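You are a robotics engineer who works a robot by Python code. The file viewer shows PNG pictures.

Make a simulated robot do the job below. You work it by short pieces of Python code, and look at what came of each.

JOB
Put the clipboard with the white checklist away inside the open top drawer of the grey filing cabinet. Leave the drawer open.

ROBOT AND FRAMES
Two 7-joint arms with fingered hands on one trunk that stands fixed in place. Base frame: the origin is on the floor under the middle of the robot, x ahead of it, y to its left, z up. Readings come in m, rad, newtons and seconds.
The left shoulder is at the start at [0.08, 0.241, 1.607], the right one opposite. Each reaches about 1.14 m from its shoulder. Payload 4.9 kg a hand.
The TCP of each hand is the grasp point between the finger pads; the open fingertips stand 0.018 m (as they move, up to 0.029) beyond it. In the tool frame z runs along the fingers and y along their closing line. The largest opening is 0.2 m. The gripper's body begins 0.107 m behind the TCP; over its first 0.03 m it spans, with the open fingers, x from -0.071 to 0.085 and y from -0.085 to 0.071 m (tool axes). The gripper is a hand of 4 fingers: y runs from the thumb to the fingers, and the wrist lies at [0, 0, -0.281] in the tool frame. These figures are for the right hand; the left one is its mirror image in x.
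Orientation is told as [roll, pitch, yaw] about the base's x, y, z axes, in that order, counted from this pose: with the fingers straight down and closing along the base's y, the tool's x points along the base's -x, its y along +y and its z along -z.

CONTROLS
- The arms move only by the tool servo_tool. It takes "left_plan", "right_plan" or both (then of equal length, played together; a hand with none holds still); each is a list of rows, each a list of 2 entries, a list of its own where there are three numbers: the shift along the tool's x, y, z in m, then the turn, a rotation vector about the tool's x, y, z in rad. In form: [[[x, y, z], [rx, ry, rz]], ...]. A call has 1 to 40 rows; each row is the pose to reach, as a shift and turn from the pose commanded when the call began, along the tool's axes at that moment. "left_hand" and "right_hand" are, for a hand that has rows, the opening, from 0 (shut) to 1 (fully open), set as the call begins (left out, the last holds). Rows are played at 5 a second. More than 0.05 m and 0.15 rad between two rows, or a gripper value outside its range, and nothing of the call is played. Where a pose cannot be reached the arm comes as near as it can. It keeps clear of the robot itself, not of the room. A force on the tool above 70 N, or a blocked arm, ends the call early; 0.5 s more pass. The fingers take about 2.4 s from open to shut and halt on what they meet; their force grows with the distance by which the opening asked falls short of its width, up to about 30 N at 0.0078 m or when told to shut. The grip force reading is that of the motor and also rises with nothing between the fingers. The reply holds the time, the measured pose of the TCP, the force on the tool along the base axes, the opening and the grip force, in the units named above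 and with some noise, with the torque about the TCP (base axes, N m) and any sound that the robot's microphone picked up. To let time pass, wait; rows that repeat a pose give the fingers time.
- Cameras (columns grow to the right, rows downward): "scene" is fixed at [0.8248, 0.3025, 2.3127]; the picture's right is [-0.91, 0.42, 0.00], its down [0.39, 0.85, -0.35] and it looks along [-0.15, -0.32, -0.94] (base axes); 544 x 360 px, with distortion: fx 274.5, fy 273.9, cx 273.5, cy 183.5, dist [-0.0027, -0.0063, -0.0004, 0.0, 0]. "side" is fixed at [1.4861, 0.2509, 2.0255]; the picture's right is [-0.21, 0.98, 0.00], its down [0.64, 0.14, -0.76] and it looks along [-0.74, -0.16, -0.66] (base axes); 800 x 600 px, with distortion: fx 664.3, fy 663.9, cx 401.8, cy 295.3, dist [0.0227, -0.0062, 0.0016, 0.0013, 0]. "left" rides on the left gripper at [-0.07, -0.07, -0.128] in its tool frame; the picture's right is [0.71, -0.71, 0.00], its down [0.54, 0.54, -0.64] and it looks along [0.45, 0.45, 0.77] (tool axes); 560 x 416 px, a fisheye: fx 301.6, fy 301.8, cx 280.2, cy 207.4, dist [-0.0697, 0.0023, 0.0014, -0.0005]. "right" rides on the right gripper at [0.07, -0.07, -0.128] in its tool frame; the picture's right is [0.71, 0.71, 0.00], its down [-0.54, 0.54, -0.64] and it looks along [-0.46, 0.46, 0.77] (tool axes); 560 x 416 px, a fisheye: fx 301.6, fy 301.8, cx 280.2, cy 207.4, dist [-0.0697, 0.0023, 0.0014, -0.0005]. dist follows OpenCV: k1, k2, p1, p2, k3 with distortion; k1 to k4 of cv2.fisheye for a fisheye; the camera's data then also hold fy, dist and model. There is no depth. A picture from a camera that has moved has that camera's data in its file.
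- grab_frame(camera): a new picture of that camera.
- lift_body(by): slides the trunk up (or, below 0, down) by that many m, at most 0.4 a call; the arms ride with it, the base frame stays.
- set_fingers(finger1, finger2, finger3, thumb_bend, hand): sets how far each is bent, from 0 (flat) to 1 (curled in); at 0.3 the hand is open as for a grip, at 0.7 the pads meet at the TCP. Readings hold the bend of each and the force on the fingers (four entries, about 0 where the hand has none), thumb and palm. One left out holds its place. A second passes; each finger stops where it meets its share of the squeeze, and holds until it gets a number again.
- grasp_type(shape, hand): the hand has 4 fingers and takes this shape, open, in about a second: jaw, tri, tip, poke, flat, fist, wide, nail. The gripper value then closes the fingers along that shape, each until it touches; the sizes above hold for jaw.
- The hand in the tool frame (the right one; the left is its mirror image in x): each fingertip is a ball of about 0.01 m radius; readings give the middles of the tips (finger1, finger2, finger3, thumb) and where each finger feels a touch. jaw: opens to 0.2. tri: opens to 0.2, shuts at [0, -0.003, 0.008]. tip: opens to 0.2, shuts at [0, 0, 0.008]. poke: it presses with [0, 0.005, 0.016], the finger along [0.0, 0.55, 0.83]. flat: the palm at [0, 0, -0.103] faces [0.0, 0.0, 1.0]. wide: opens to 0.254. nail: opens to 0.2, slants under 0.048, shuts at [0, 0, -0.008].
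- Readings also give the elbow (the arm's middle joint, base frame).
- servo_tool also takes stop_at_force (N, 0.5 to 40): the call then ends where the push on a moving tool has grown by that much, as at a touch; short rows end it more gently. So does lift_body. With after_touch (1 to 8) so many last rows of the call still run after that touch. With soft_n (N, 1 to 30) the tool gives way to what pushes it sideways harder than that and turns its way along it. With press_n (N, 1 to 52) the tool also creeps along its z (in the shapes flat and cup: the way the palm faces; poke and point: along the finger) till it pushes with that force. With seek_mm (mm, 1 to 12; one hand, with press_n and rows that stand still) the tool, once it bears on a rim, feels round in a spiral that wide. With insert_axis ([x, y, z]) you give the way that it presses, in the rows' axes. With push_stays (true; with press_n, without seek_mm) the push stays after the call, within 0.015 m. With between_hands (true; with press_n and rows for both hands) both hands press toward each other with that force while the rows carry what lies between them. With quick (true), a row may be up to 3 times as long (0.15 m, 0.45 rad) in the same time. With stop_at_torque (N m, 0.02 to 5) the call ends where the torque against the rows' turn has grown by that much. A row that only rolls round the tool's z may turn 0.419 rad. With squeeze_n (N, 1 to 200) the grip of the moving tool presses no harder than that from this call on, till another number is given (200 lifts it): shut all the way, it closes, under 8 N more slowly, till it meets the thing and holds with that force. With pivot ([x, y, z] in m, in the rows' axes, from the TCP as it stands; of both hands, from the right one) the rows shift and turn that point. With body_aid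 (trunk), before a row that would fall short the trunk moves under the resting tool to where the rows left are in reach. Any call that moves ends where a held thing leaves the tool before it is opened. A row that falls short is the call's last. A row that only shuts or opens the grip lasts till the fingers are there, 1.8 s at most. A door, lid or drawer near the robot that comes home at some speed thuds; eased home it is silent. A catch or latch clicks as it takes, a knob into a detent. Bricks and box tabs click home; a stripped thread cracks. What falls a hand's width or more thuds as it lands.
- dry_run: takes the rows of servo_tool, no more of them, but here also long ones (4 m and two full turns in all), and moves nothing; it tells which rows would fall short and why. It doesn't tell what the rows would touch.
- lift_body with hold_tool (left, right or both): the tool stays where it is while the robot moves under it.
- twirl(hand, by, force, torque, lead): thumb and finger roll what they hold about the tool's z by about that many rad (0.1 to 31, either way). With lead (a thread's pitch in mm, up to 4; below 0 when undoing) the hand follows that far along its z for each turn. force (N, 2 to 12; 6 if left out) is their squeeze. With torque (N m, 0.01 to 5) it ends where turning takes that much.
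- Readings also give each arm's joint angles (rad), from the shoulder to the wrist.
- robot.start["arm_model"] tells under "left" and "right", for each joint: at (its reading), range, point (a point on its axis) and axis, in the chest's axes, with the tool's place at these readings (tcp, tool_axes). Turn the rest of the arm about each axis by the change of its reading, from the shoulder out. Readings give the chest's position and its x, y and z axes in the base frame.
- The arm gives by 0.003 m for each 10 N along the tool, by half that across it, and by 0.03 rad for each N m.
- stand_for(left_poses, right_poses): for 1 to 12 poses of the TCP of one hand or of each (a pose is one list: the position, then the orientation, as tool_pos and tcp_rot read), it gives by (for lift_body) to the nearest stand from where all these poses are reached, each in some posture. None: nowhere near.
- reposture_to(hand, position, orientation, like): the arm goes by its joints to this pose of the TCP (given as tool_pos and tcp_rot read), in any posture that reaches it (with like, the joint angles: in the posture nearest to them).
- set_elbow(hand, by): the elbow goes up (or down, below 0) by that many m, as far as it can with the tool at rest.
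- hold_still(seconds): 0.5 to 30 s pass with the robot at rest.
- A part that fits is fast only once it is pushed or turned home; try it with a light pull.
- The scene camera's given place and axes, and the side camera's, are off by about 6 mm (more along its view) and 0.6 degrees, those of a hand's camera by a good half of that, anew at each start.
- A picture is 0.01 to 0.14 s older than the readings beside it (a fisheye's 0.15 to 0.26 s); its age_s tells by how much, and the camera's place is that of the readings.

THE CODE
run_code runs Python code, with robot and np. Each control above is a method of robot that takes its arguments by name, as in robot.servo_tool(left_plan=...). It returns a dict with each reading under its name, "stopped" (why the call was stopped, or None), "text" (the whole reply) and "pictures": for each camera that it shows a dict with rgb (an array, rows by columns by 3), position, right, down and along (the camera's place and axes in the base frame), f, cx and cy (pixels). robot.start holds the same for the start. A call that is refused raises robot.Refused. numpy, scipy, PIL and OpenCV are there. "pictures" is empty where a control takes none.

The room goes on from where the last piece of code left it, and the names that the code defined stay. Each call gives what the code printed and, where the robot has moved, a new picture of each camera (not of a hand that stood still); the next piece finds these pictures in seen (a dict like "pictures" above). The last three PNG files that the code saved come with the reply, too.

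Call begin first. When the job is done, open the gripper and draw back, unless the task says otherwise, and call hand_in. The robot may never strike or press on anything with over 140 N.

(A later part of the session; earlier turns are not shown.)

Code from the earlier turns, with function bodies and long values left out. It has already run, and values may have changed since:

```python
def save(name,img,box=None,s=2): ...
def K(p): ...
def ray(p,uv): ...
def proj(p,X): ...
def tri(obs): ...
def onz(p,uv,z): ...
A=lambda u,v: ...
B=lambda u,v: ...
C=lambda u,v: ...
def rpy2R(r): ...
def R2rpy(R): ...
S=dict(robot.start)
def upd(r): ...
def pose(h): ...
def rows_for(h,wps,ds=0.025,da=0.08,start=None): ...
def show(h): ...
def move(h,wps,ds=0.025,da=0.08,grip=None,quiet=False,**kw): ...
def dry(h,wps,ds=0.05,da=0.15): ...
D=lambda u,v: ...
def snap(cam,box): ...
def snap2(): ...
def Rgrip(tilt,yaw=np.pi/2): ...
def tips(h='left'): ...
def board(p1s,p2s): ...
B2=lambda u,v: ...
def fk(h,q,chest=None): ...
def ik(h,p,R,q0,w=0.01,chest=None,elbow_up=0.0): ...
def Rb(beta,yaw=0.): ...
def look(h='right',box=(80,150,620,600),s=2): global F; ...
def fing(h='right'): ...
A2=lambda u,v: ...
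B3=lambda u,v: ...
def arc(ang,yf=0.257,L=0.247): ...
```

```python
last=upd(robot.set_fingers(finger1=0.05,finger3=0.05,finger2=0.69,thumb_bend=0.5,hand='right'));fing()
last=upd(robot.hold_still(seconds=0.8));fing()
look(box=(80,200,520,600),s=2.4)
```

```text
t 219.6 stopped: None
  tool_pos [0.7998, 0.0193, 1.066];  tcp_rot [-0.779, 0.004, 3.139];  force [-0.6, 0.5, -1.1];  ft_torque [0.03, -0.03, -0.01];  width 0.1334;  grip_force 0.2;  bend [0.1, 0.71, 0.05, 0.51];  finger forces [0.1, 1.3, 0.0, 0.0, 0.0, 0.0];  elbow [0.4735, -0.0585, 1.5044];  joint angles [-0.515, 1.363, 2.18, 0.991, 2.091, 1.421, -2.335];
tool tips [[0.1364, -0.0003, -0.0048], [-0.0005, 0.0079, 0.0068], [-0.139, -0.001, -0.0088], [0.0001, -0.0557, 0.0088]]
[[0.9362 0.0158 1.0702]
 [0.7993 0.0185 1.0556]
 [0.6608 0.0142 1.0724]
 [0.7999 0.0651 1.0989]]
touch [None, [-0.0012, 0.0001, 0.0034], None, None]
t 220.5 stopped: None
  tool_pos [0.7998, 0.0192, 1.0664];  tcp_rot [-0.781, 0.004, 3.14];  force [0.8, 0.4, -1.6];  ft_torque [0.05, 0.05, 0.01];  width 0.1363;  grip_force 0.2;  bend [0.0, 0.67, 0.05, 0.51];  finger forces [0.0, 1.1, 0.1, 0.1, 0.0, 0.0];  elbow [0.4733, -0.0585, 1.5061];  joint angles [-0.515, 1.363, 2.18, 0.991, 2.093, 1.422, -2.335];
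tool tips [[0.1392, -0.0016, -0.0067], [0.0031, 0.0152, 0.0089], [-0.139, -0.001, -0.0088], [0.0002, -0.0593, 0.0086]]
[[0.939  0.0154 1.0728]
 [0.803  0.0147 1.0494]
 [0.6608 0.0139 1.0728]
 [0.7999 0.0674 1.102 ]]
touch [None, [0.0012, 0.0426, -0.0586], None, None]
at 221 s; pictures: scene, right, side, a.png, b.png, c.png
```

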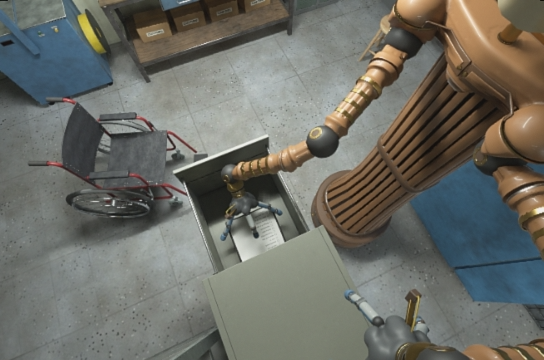

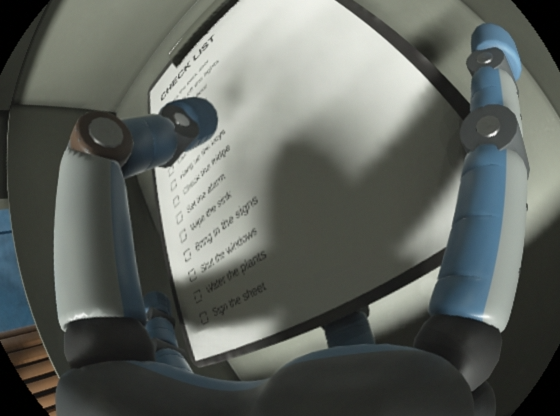

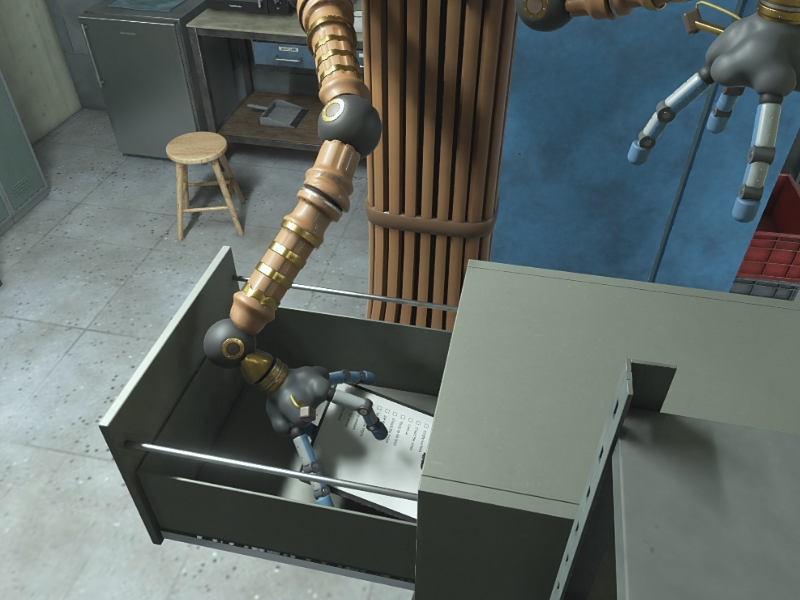

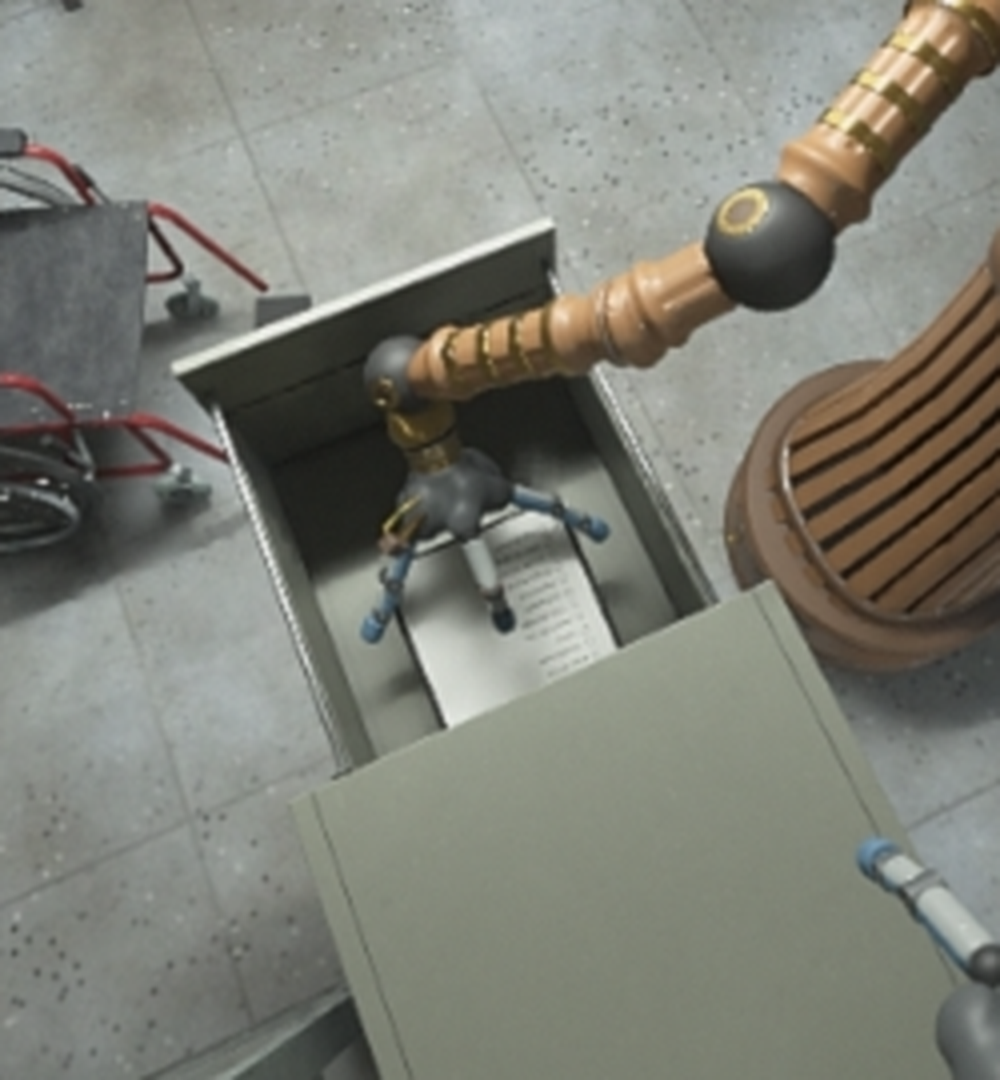

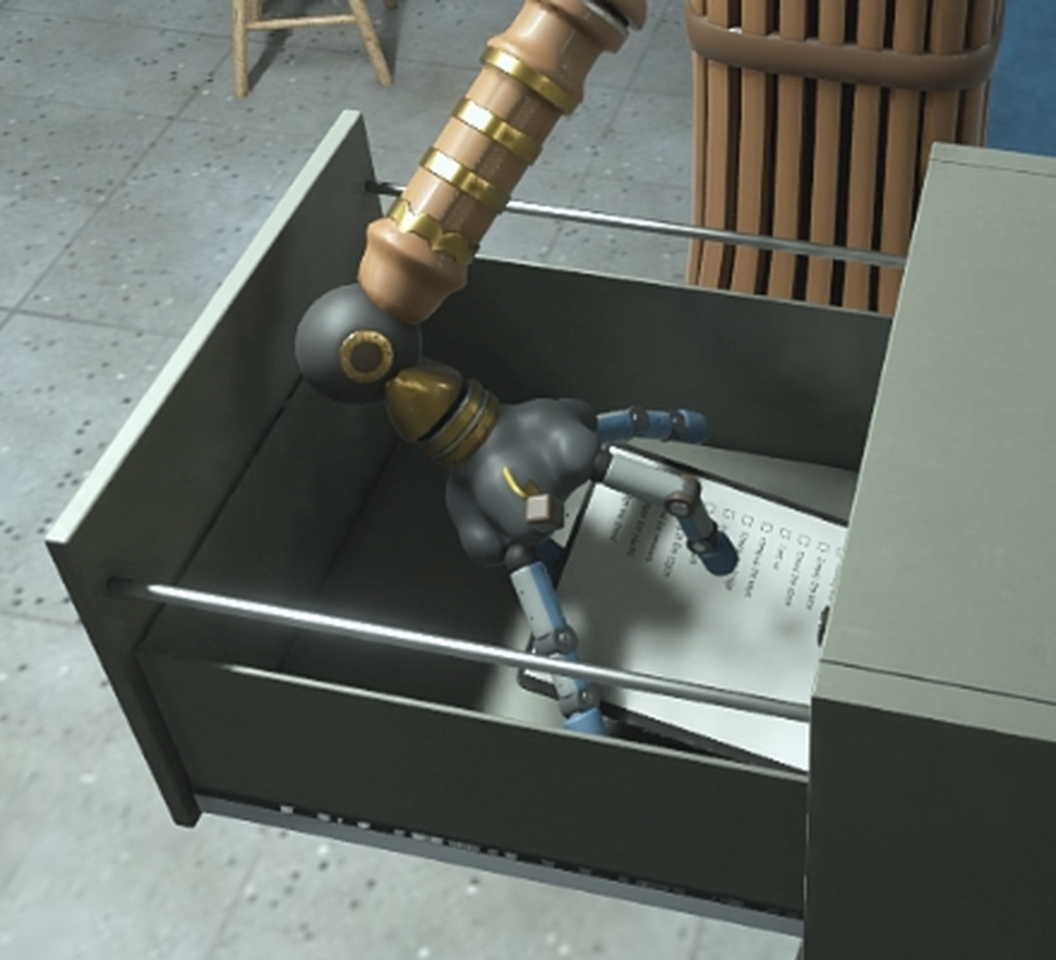

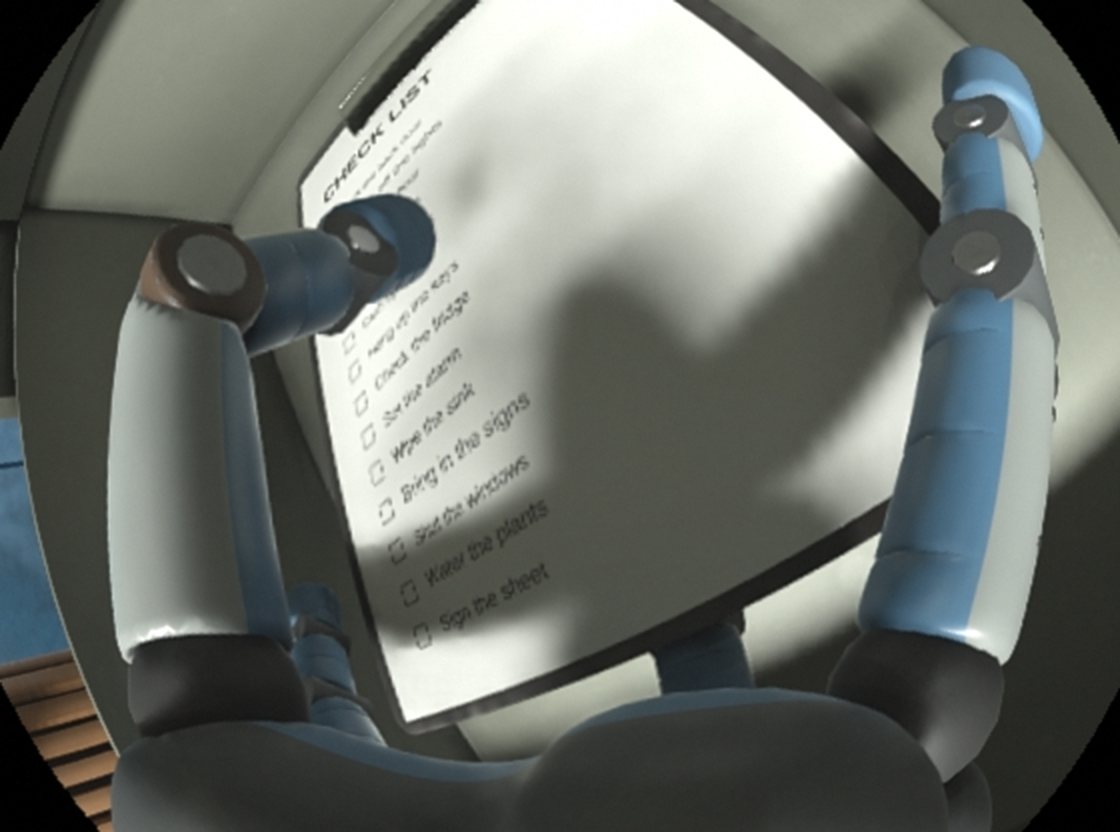

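```python
last=move('right',[([0.80,0.0,1.025],Rb(52))],ds=0.002,quiet=True,stop_at_force=4);fing()
if not S['stopped']:
    last=move('right',[([0.80,-0.035,1.023],Rb(61))],ds=0.002,quiet=True,stop_at_force=4);fing()
look(box=(80,200,520,600),s=2.4)
```

```text
t 230.2 stopped: None
  tool_pos [0.801, 0.0018, 1.0252];  tcp_rot [-0.669, -0.004, 3.139];  force [0.3, -0.3, -1.0];  ft_torque [0.05, -0.06, 0.0];  width 0.1352;  grip_force 0.4;  bend [0.06, 0.72, 0.05, 0.51];  finger forces [0.3, 1.2, 0.0, 0.0, 0.1, 0.0];  elbow [0.4695, -0.0664, 1.4796];  joint angles [-0.508, 1.306, 2.14, 0.922, 2.056, 1.34, -2.281];
tool tips [[0.1381, 0.0001, -0.006], [-0.0028, 0.0053, 0.006], [-0.1402, -0.0012, -0.0092], [0.0002, -0.0593, 0.0086]]
[[ 0.9391 -0.0024  1.0293]
 [ 0.7982  0.0014  1.0172]
 [ 0.6608 -0.0026  1.0337]
 [ 0.8015  0.0537  1.0552]]
touch [None, [-0.0026, 0.0248, -0.0298], None, None]
t 234.7 stopped: None
  tool_pos [0.8, -0.0365, 1.0232];  tcp_rot [-0.5, 0.004, 3.139];  force [0.7, -1.2, -1.1];  ft_torque [-0.01, 0.03, -0.01];  width 0.1414;  grip_force 0.3;  bend [0.0, 0.7, 0.05, 0.51];  finger forces [0.1, 1.2, 0.1, 0.0, 0.1, 0.0];  elbow [0.4616, -0.0415, 1.4893];  joint angles [-0.562, 1.318, 2.066, 1.0, 1.988, 1.295, -2.25];
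tool tips [[0.1443, -0.0001, -0.0113], [0.0102, 0.0075, 0.0094], [-0.1402, -0.0012, -0.0092], [0.0002, -0.0593, 0.0086]]
[[ 0.9442 -0.0422  1.0337]
 [ 0.8102 -0.0386  1.0114]
 [ 0.6598 -0.0395  1.0313]
 [ 0.8003  0.0197  1.0441]]
touch [None, [0.0104, 0.0015, 0.0009], None, None]
at 235 s; pictures: scene, right, side, a.png, b.png, c.png
```

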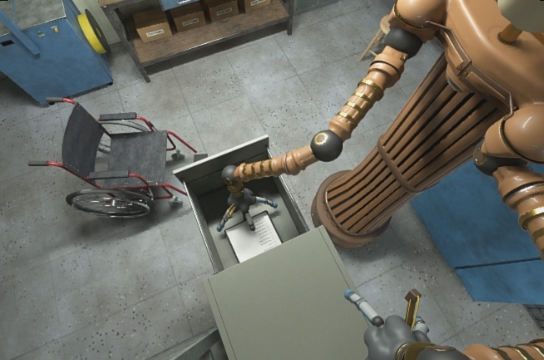

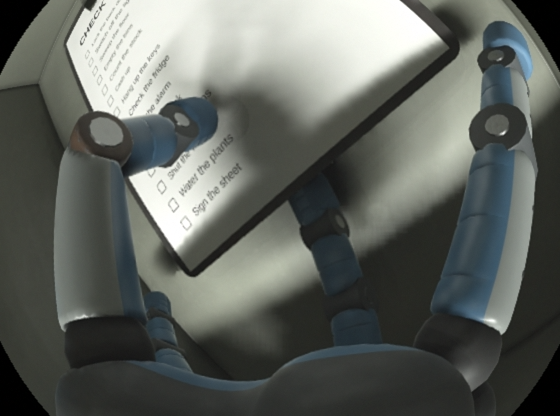

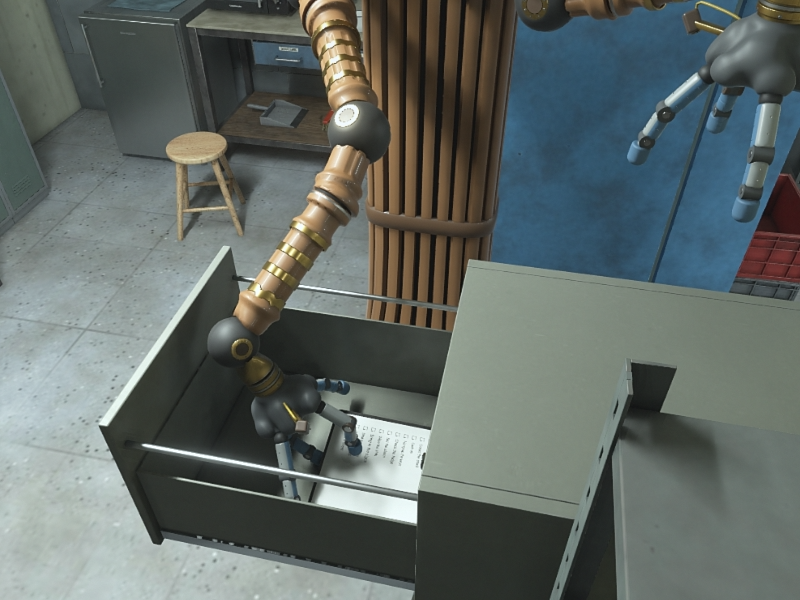

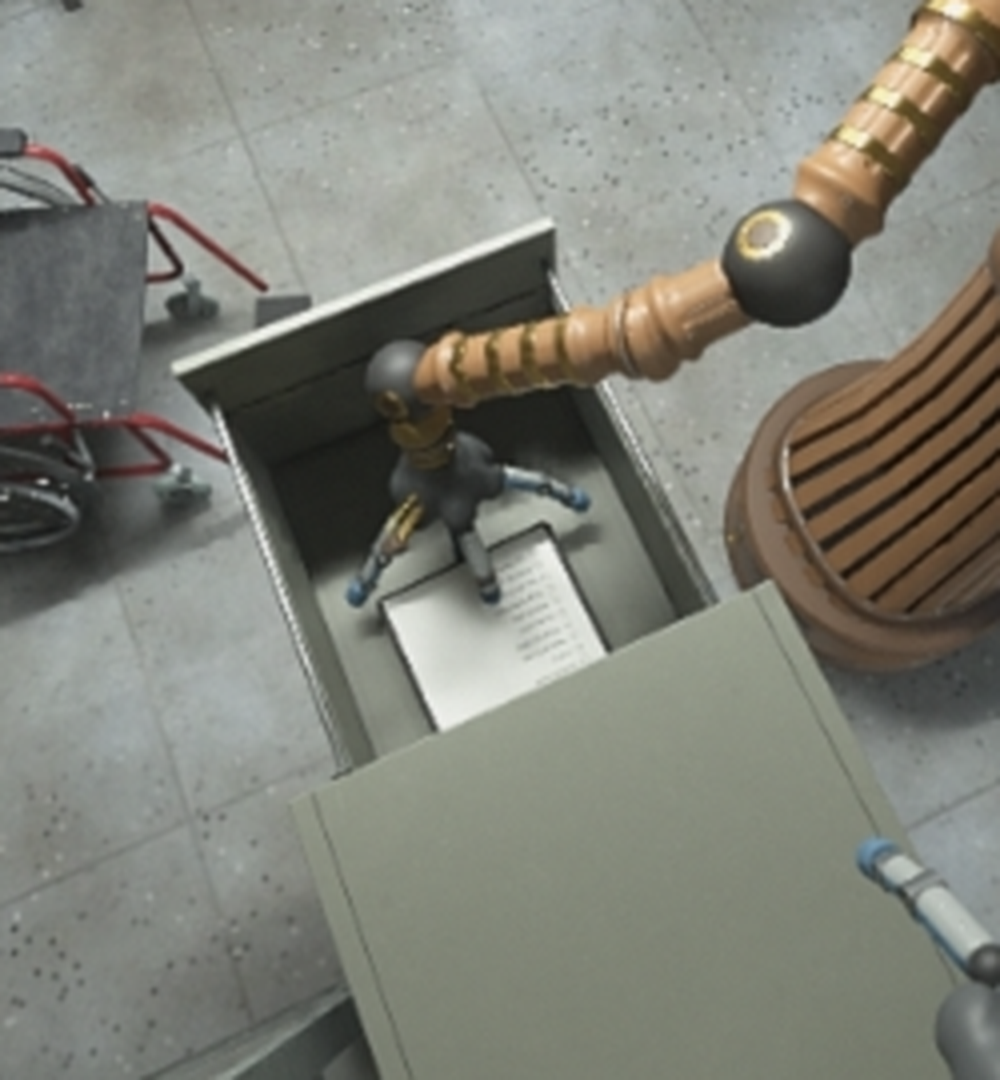

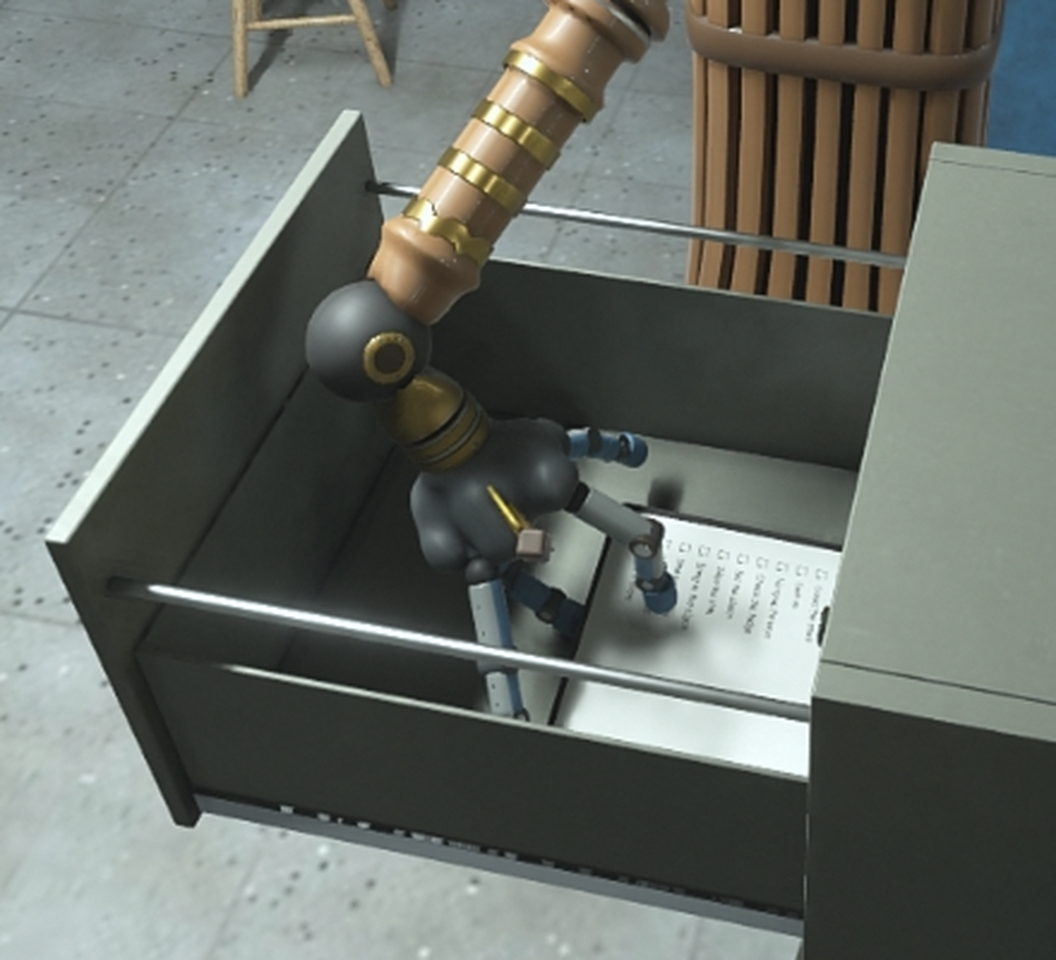

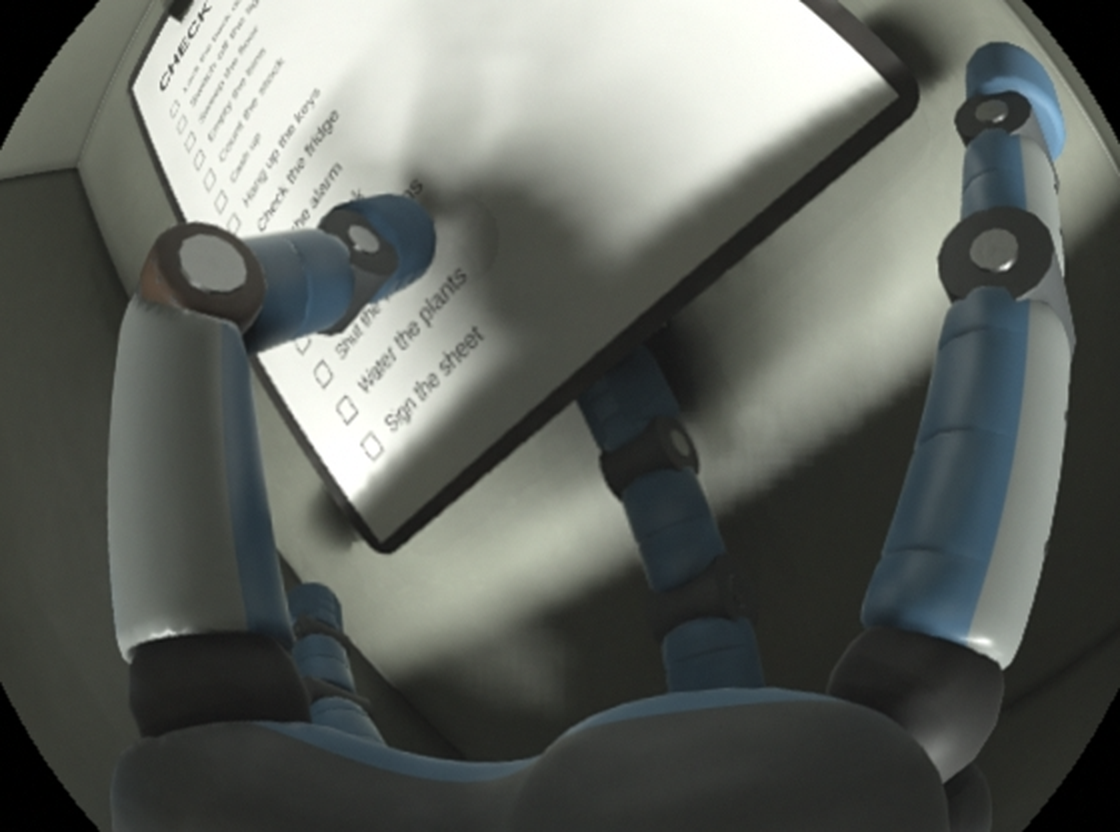

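```python
last=move('right',[([0.80,-0.04,1.0175],Rb(62)),([0.80,-0.07,1.0165],Rb(67))],ds=0.0015,quiet=True,stop_at_force=4);fing()
print(last['text'].split('\n')[-2:])
look(box=(80,200,520,600),s=2.4)
```

```text
t 240.4 stopped: None
  tool_pos [0.7997, -0.0688, 1.0162];  tcp_rot [-0.399, -0.007, -3.137];  force [-0.5, 0.3, 0.4];  ft_torque [0.02, -0.03, 0.04];  width 0.142;  grip_force 0.0;  bend [0.0, 0.71, 0.1, 0.5];  finger forces [0.0, 0.0, 0.0, 0.0, 0.0, 0.0];  elbow [0.4603, -0.0477, 1.4833];  joint angles [-0.562, 1.302, 2.018, 1.002, 1.936, 1.276, -2.222];
tool tips [[0.1443, -0.0001, -0.0113], [0.0102, 0.0044, 0.0079], [-0.1386, -0.0006, -0.0106], [0.0002, -0.0593, 0.0086]]
[[ 0.9441 -0.0724  1.0256]
 [ 0.8098 -0.0697  1.0071]
 [ 0.6612 -0.073   1.0272]
 [ 0.7997 -0.0108  1.0313]]
touch None
['chest position: [0.0085, 0.0024, 1.6187]', 'chest axes: [[1.0, 0.0, -0.0052], [0.0, 1.0, -0.0024], [0.0052, 0.0024, 1.0]]']
at 240 s; pictures: scene, right, side, a.png, b.png, c.png
```

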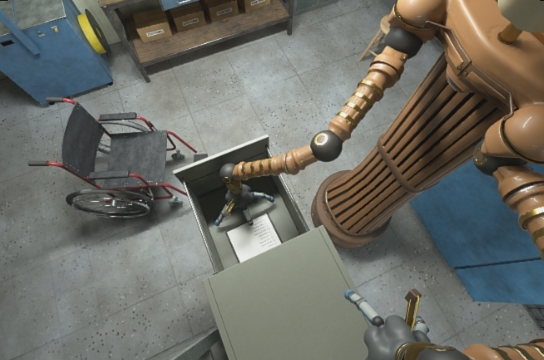

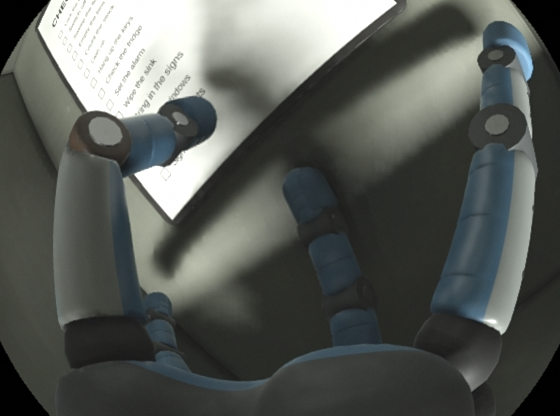

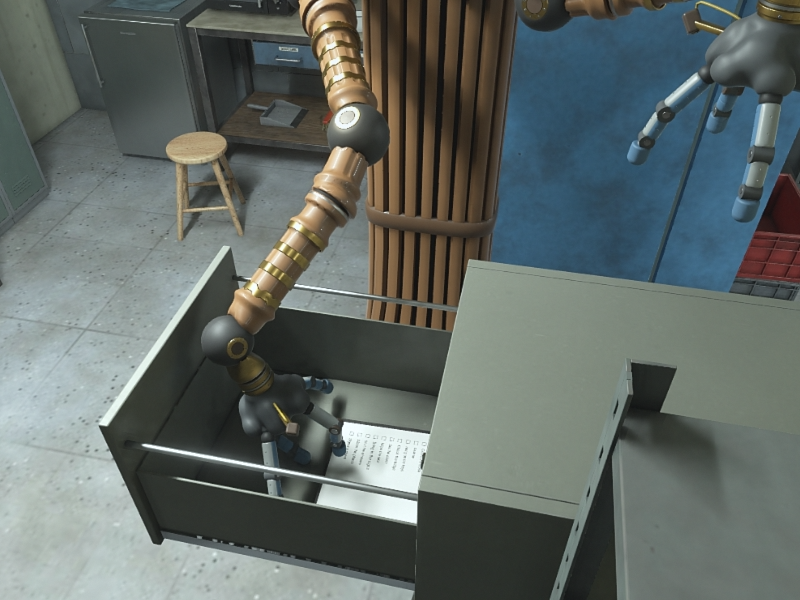

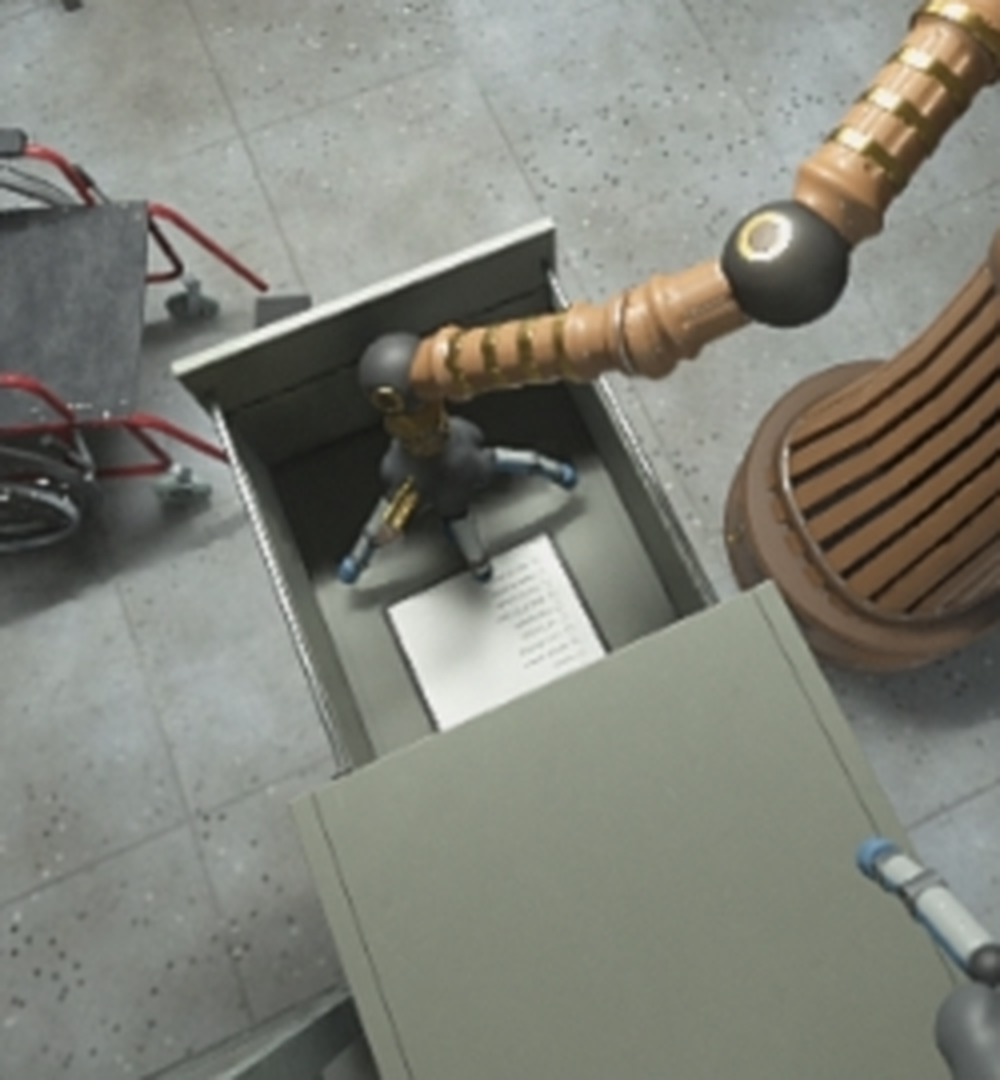

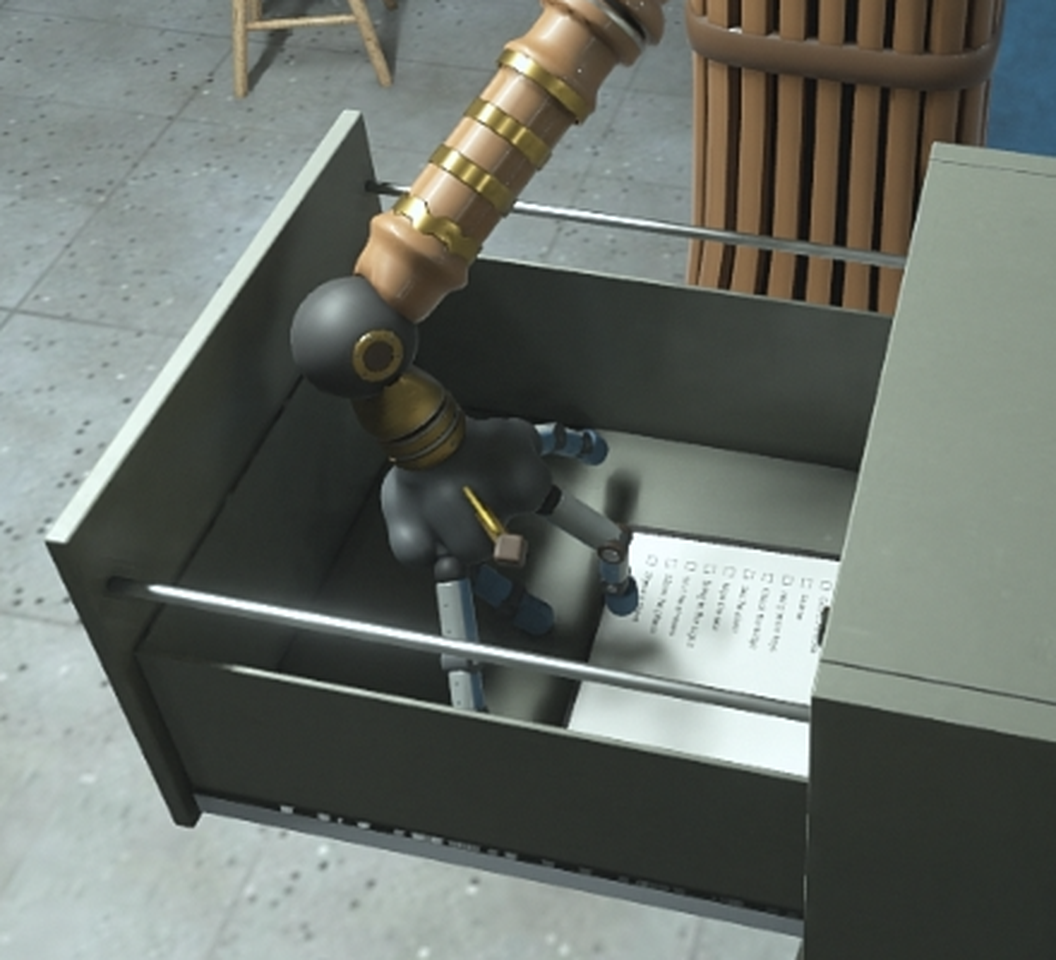

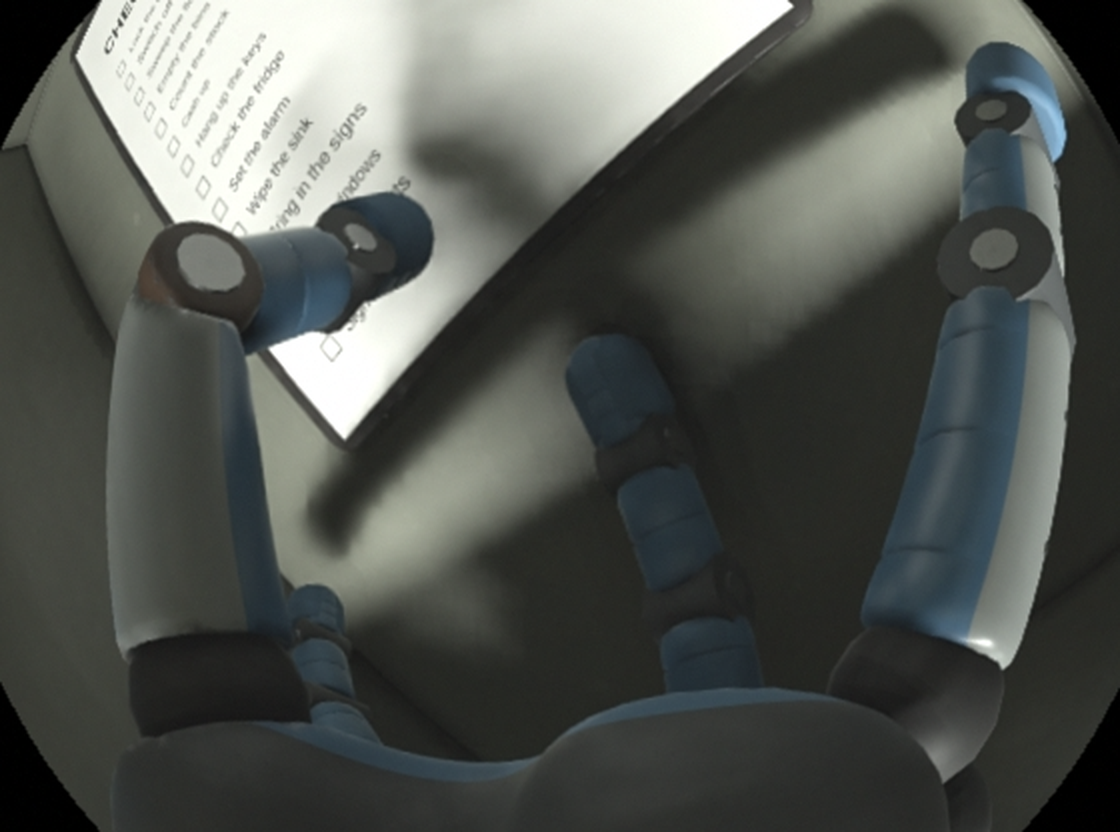

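```python
last=move('right',[([0.80,-0.068,1.06],Rb(67)),([0.80,-0.03,1.16],Rb(58))],ds=0.01,quiet=True);show('right')
V=robot.grab_frame(camera='right')['pictures']['right']; save('v.png',V['rgb'],None,2)
last=move('right',[([0.80,-0.04,1.35],Rb(60)),([0.78,-0.06,1.52],Rb(65)),([0.70,-0.25,1.58],Rb(80))],ds=0.025,quiet=True);show('right')
upd(robot.grasp_type(shape='jaw',hand='right'));last=upd(robot.hold_still(seconds=2));show('right')
q=robot.grab_frame(camera='side')['pictures']['side']; save('b.png',q['rgb'],(80,230,480,600),2.5)
print(tri([(robot.grab_frame(camera='scene')['pictures']['scene'],A(474,68)),(q,C(375,41))]))
```

```text
t 244.0 stopped: None
  tool_pos [0.7995, -0.0327, 1.162];  tcp_rot [-0.561, 0.005, 3.139];  force [-1.0, 1.0, 0.1];  ft_torque [0.04, -0.02, -0.02];  width 0.1421;  grip_force 0.1;  bend [0.0, 0.71, 0.1, 0.5];  finger forces [0.0, 0.1, 0.0, 0.0, 0.0, 0.0];  elbow [0.4596, -0.0021, 1.5756];  joint angles [-0.639, 1.517, 2.025, 1.255, 1.939, 1.473, -2.307];
t 249.9 stopped: None
  tool_pos [0.7005, -0.2486, 1.5776];  tcp_rot [-0.176, -0.003, 3.141];  force [-0.3, -0.5, 0.6];  ft_torque [-0.01, 0.0, -0.01];  width 0.1421;  grip_force 0.1;  bend [0.0, 0.71, 0.1, 0.5];  finger forces [0.0, 0.0, 0.0, 0.1, 0.1, 0.0];  elbow [0.4109, 0.0001, 1.8065];  joint angles [-0.728, 1.993, 1.468, 1.6, 1.257, 1.792, -2.463];
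t 252.9 stopped: None
  tool_pos [0.7006, -0.2482, 1.5776];  tcp_rot [-0.176, -0.003, 3.141];  force [-0.1, -0.3, 0.5];  ft_torque [-0.02, 0.02, 0.0];  width 0.1994;  grip_force 0.0;  bend [0.3, 0.3, 0.3, 0.3];  finger forces [0.0, 0.0, 0.0, 0.0, 0.0, 0.0];  elbow [0.4106, -0.0013, 1.8048];  joint angles [-0.728, 1.993, 1.468, 1.6, 1.257, 1.792, -2.463];
(array([ 0.5928, -0.2567,  1.2934]), [0.004877332700935425, 0.004877332700935537])
at 253 s; pictures: scene, right, side, v.png, b.png
```

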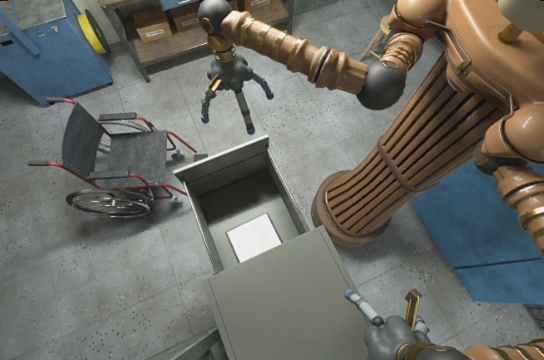

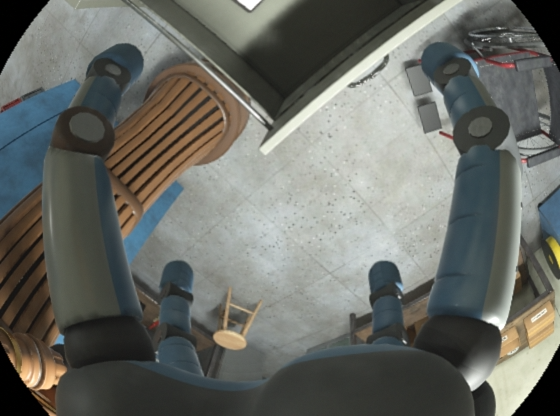

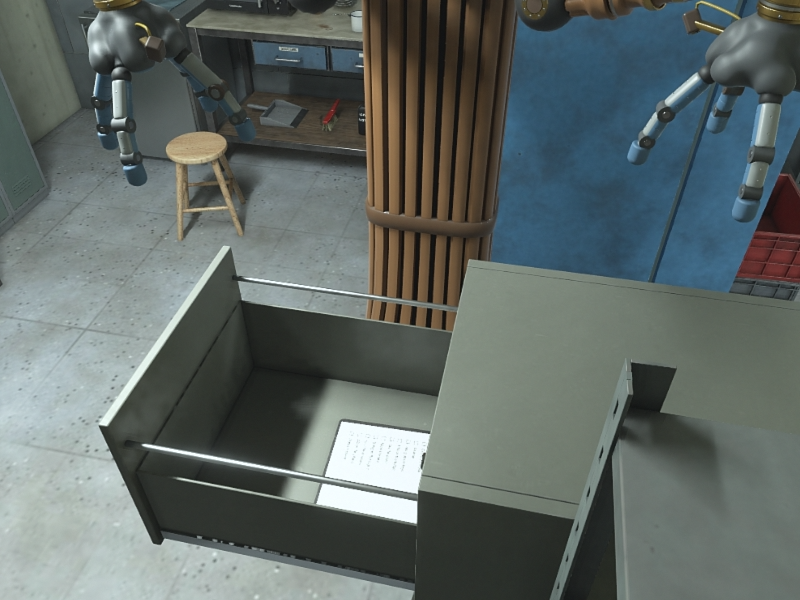

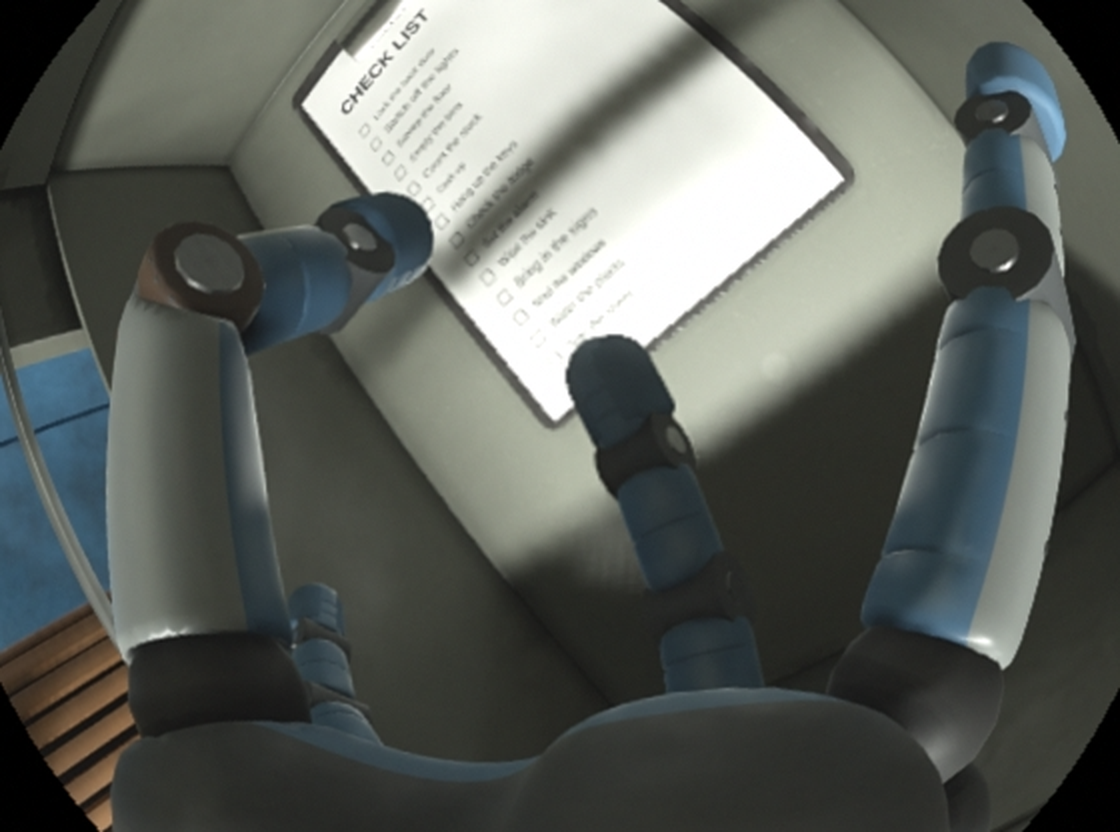

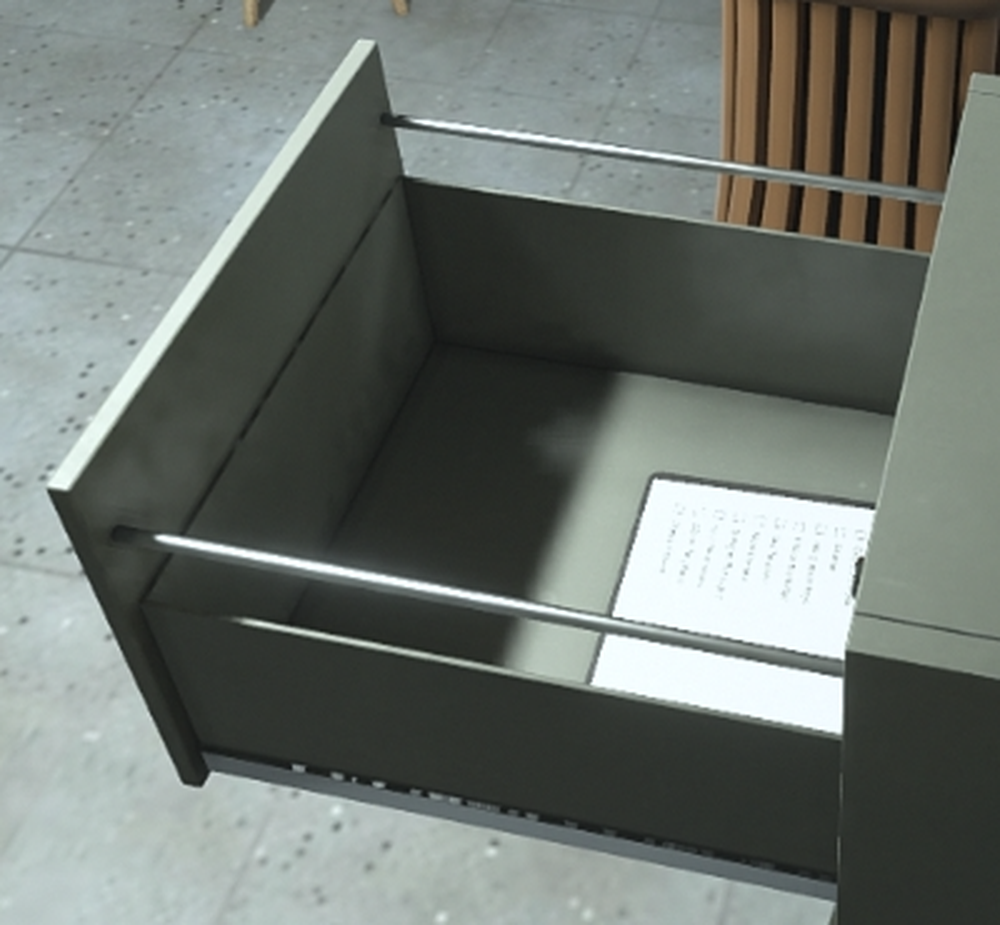

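Request:
hand_in()

```text
Handed in.
```

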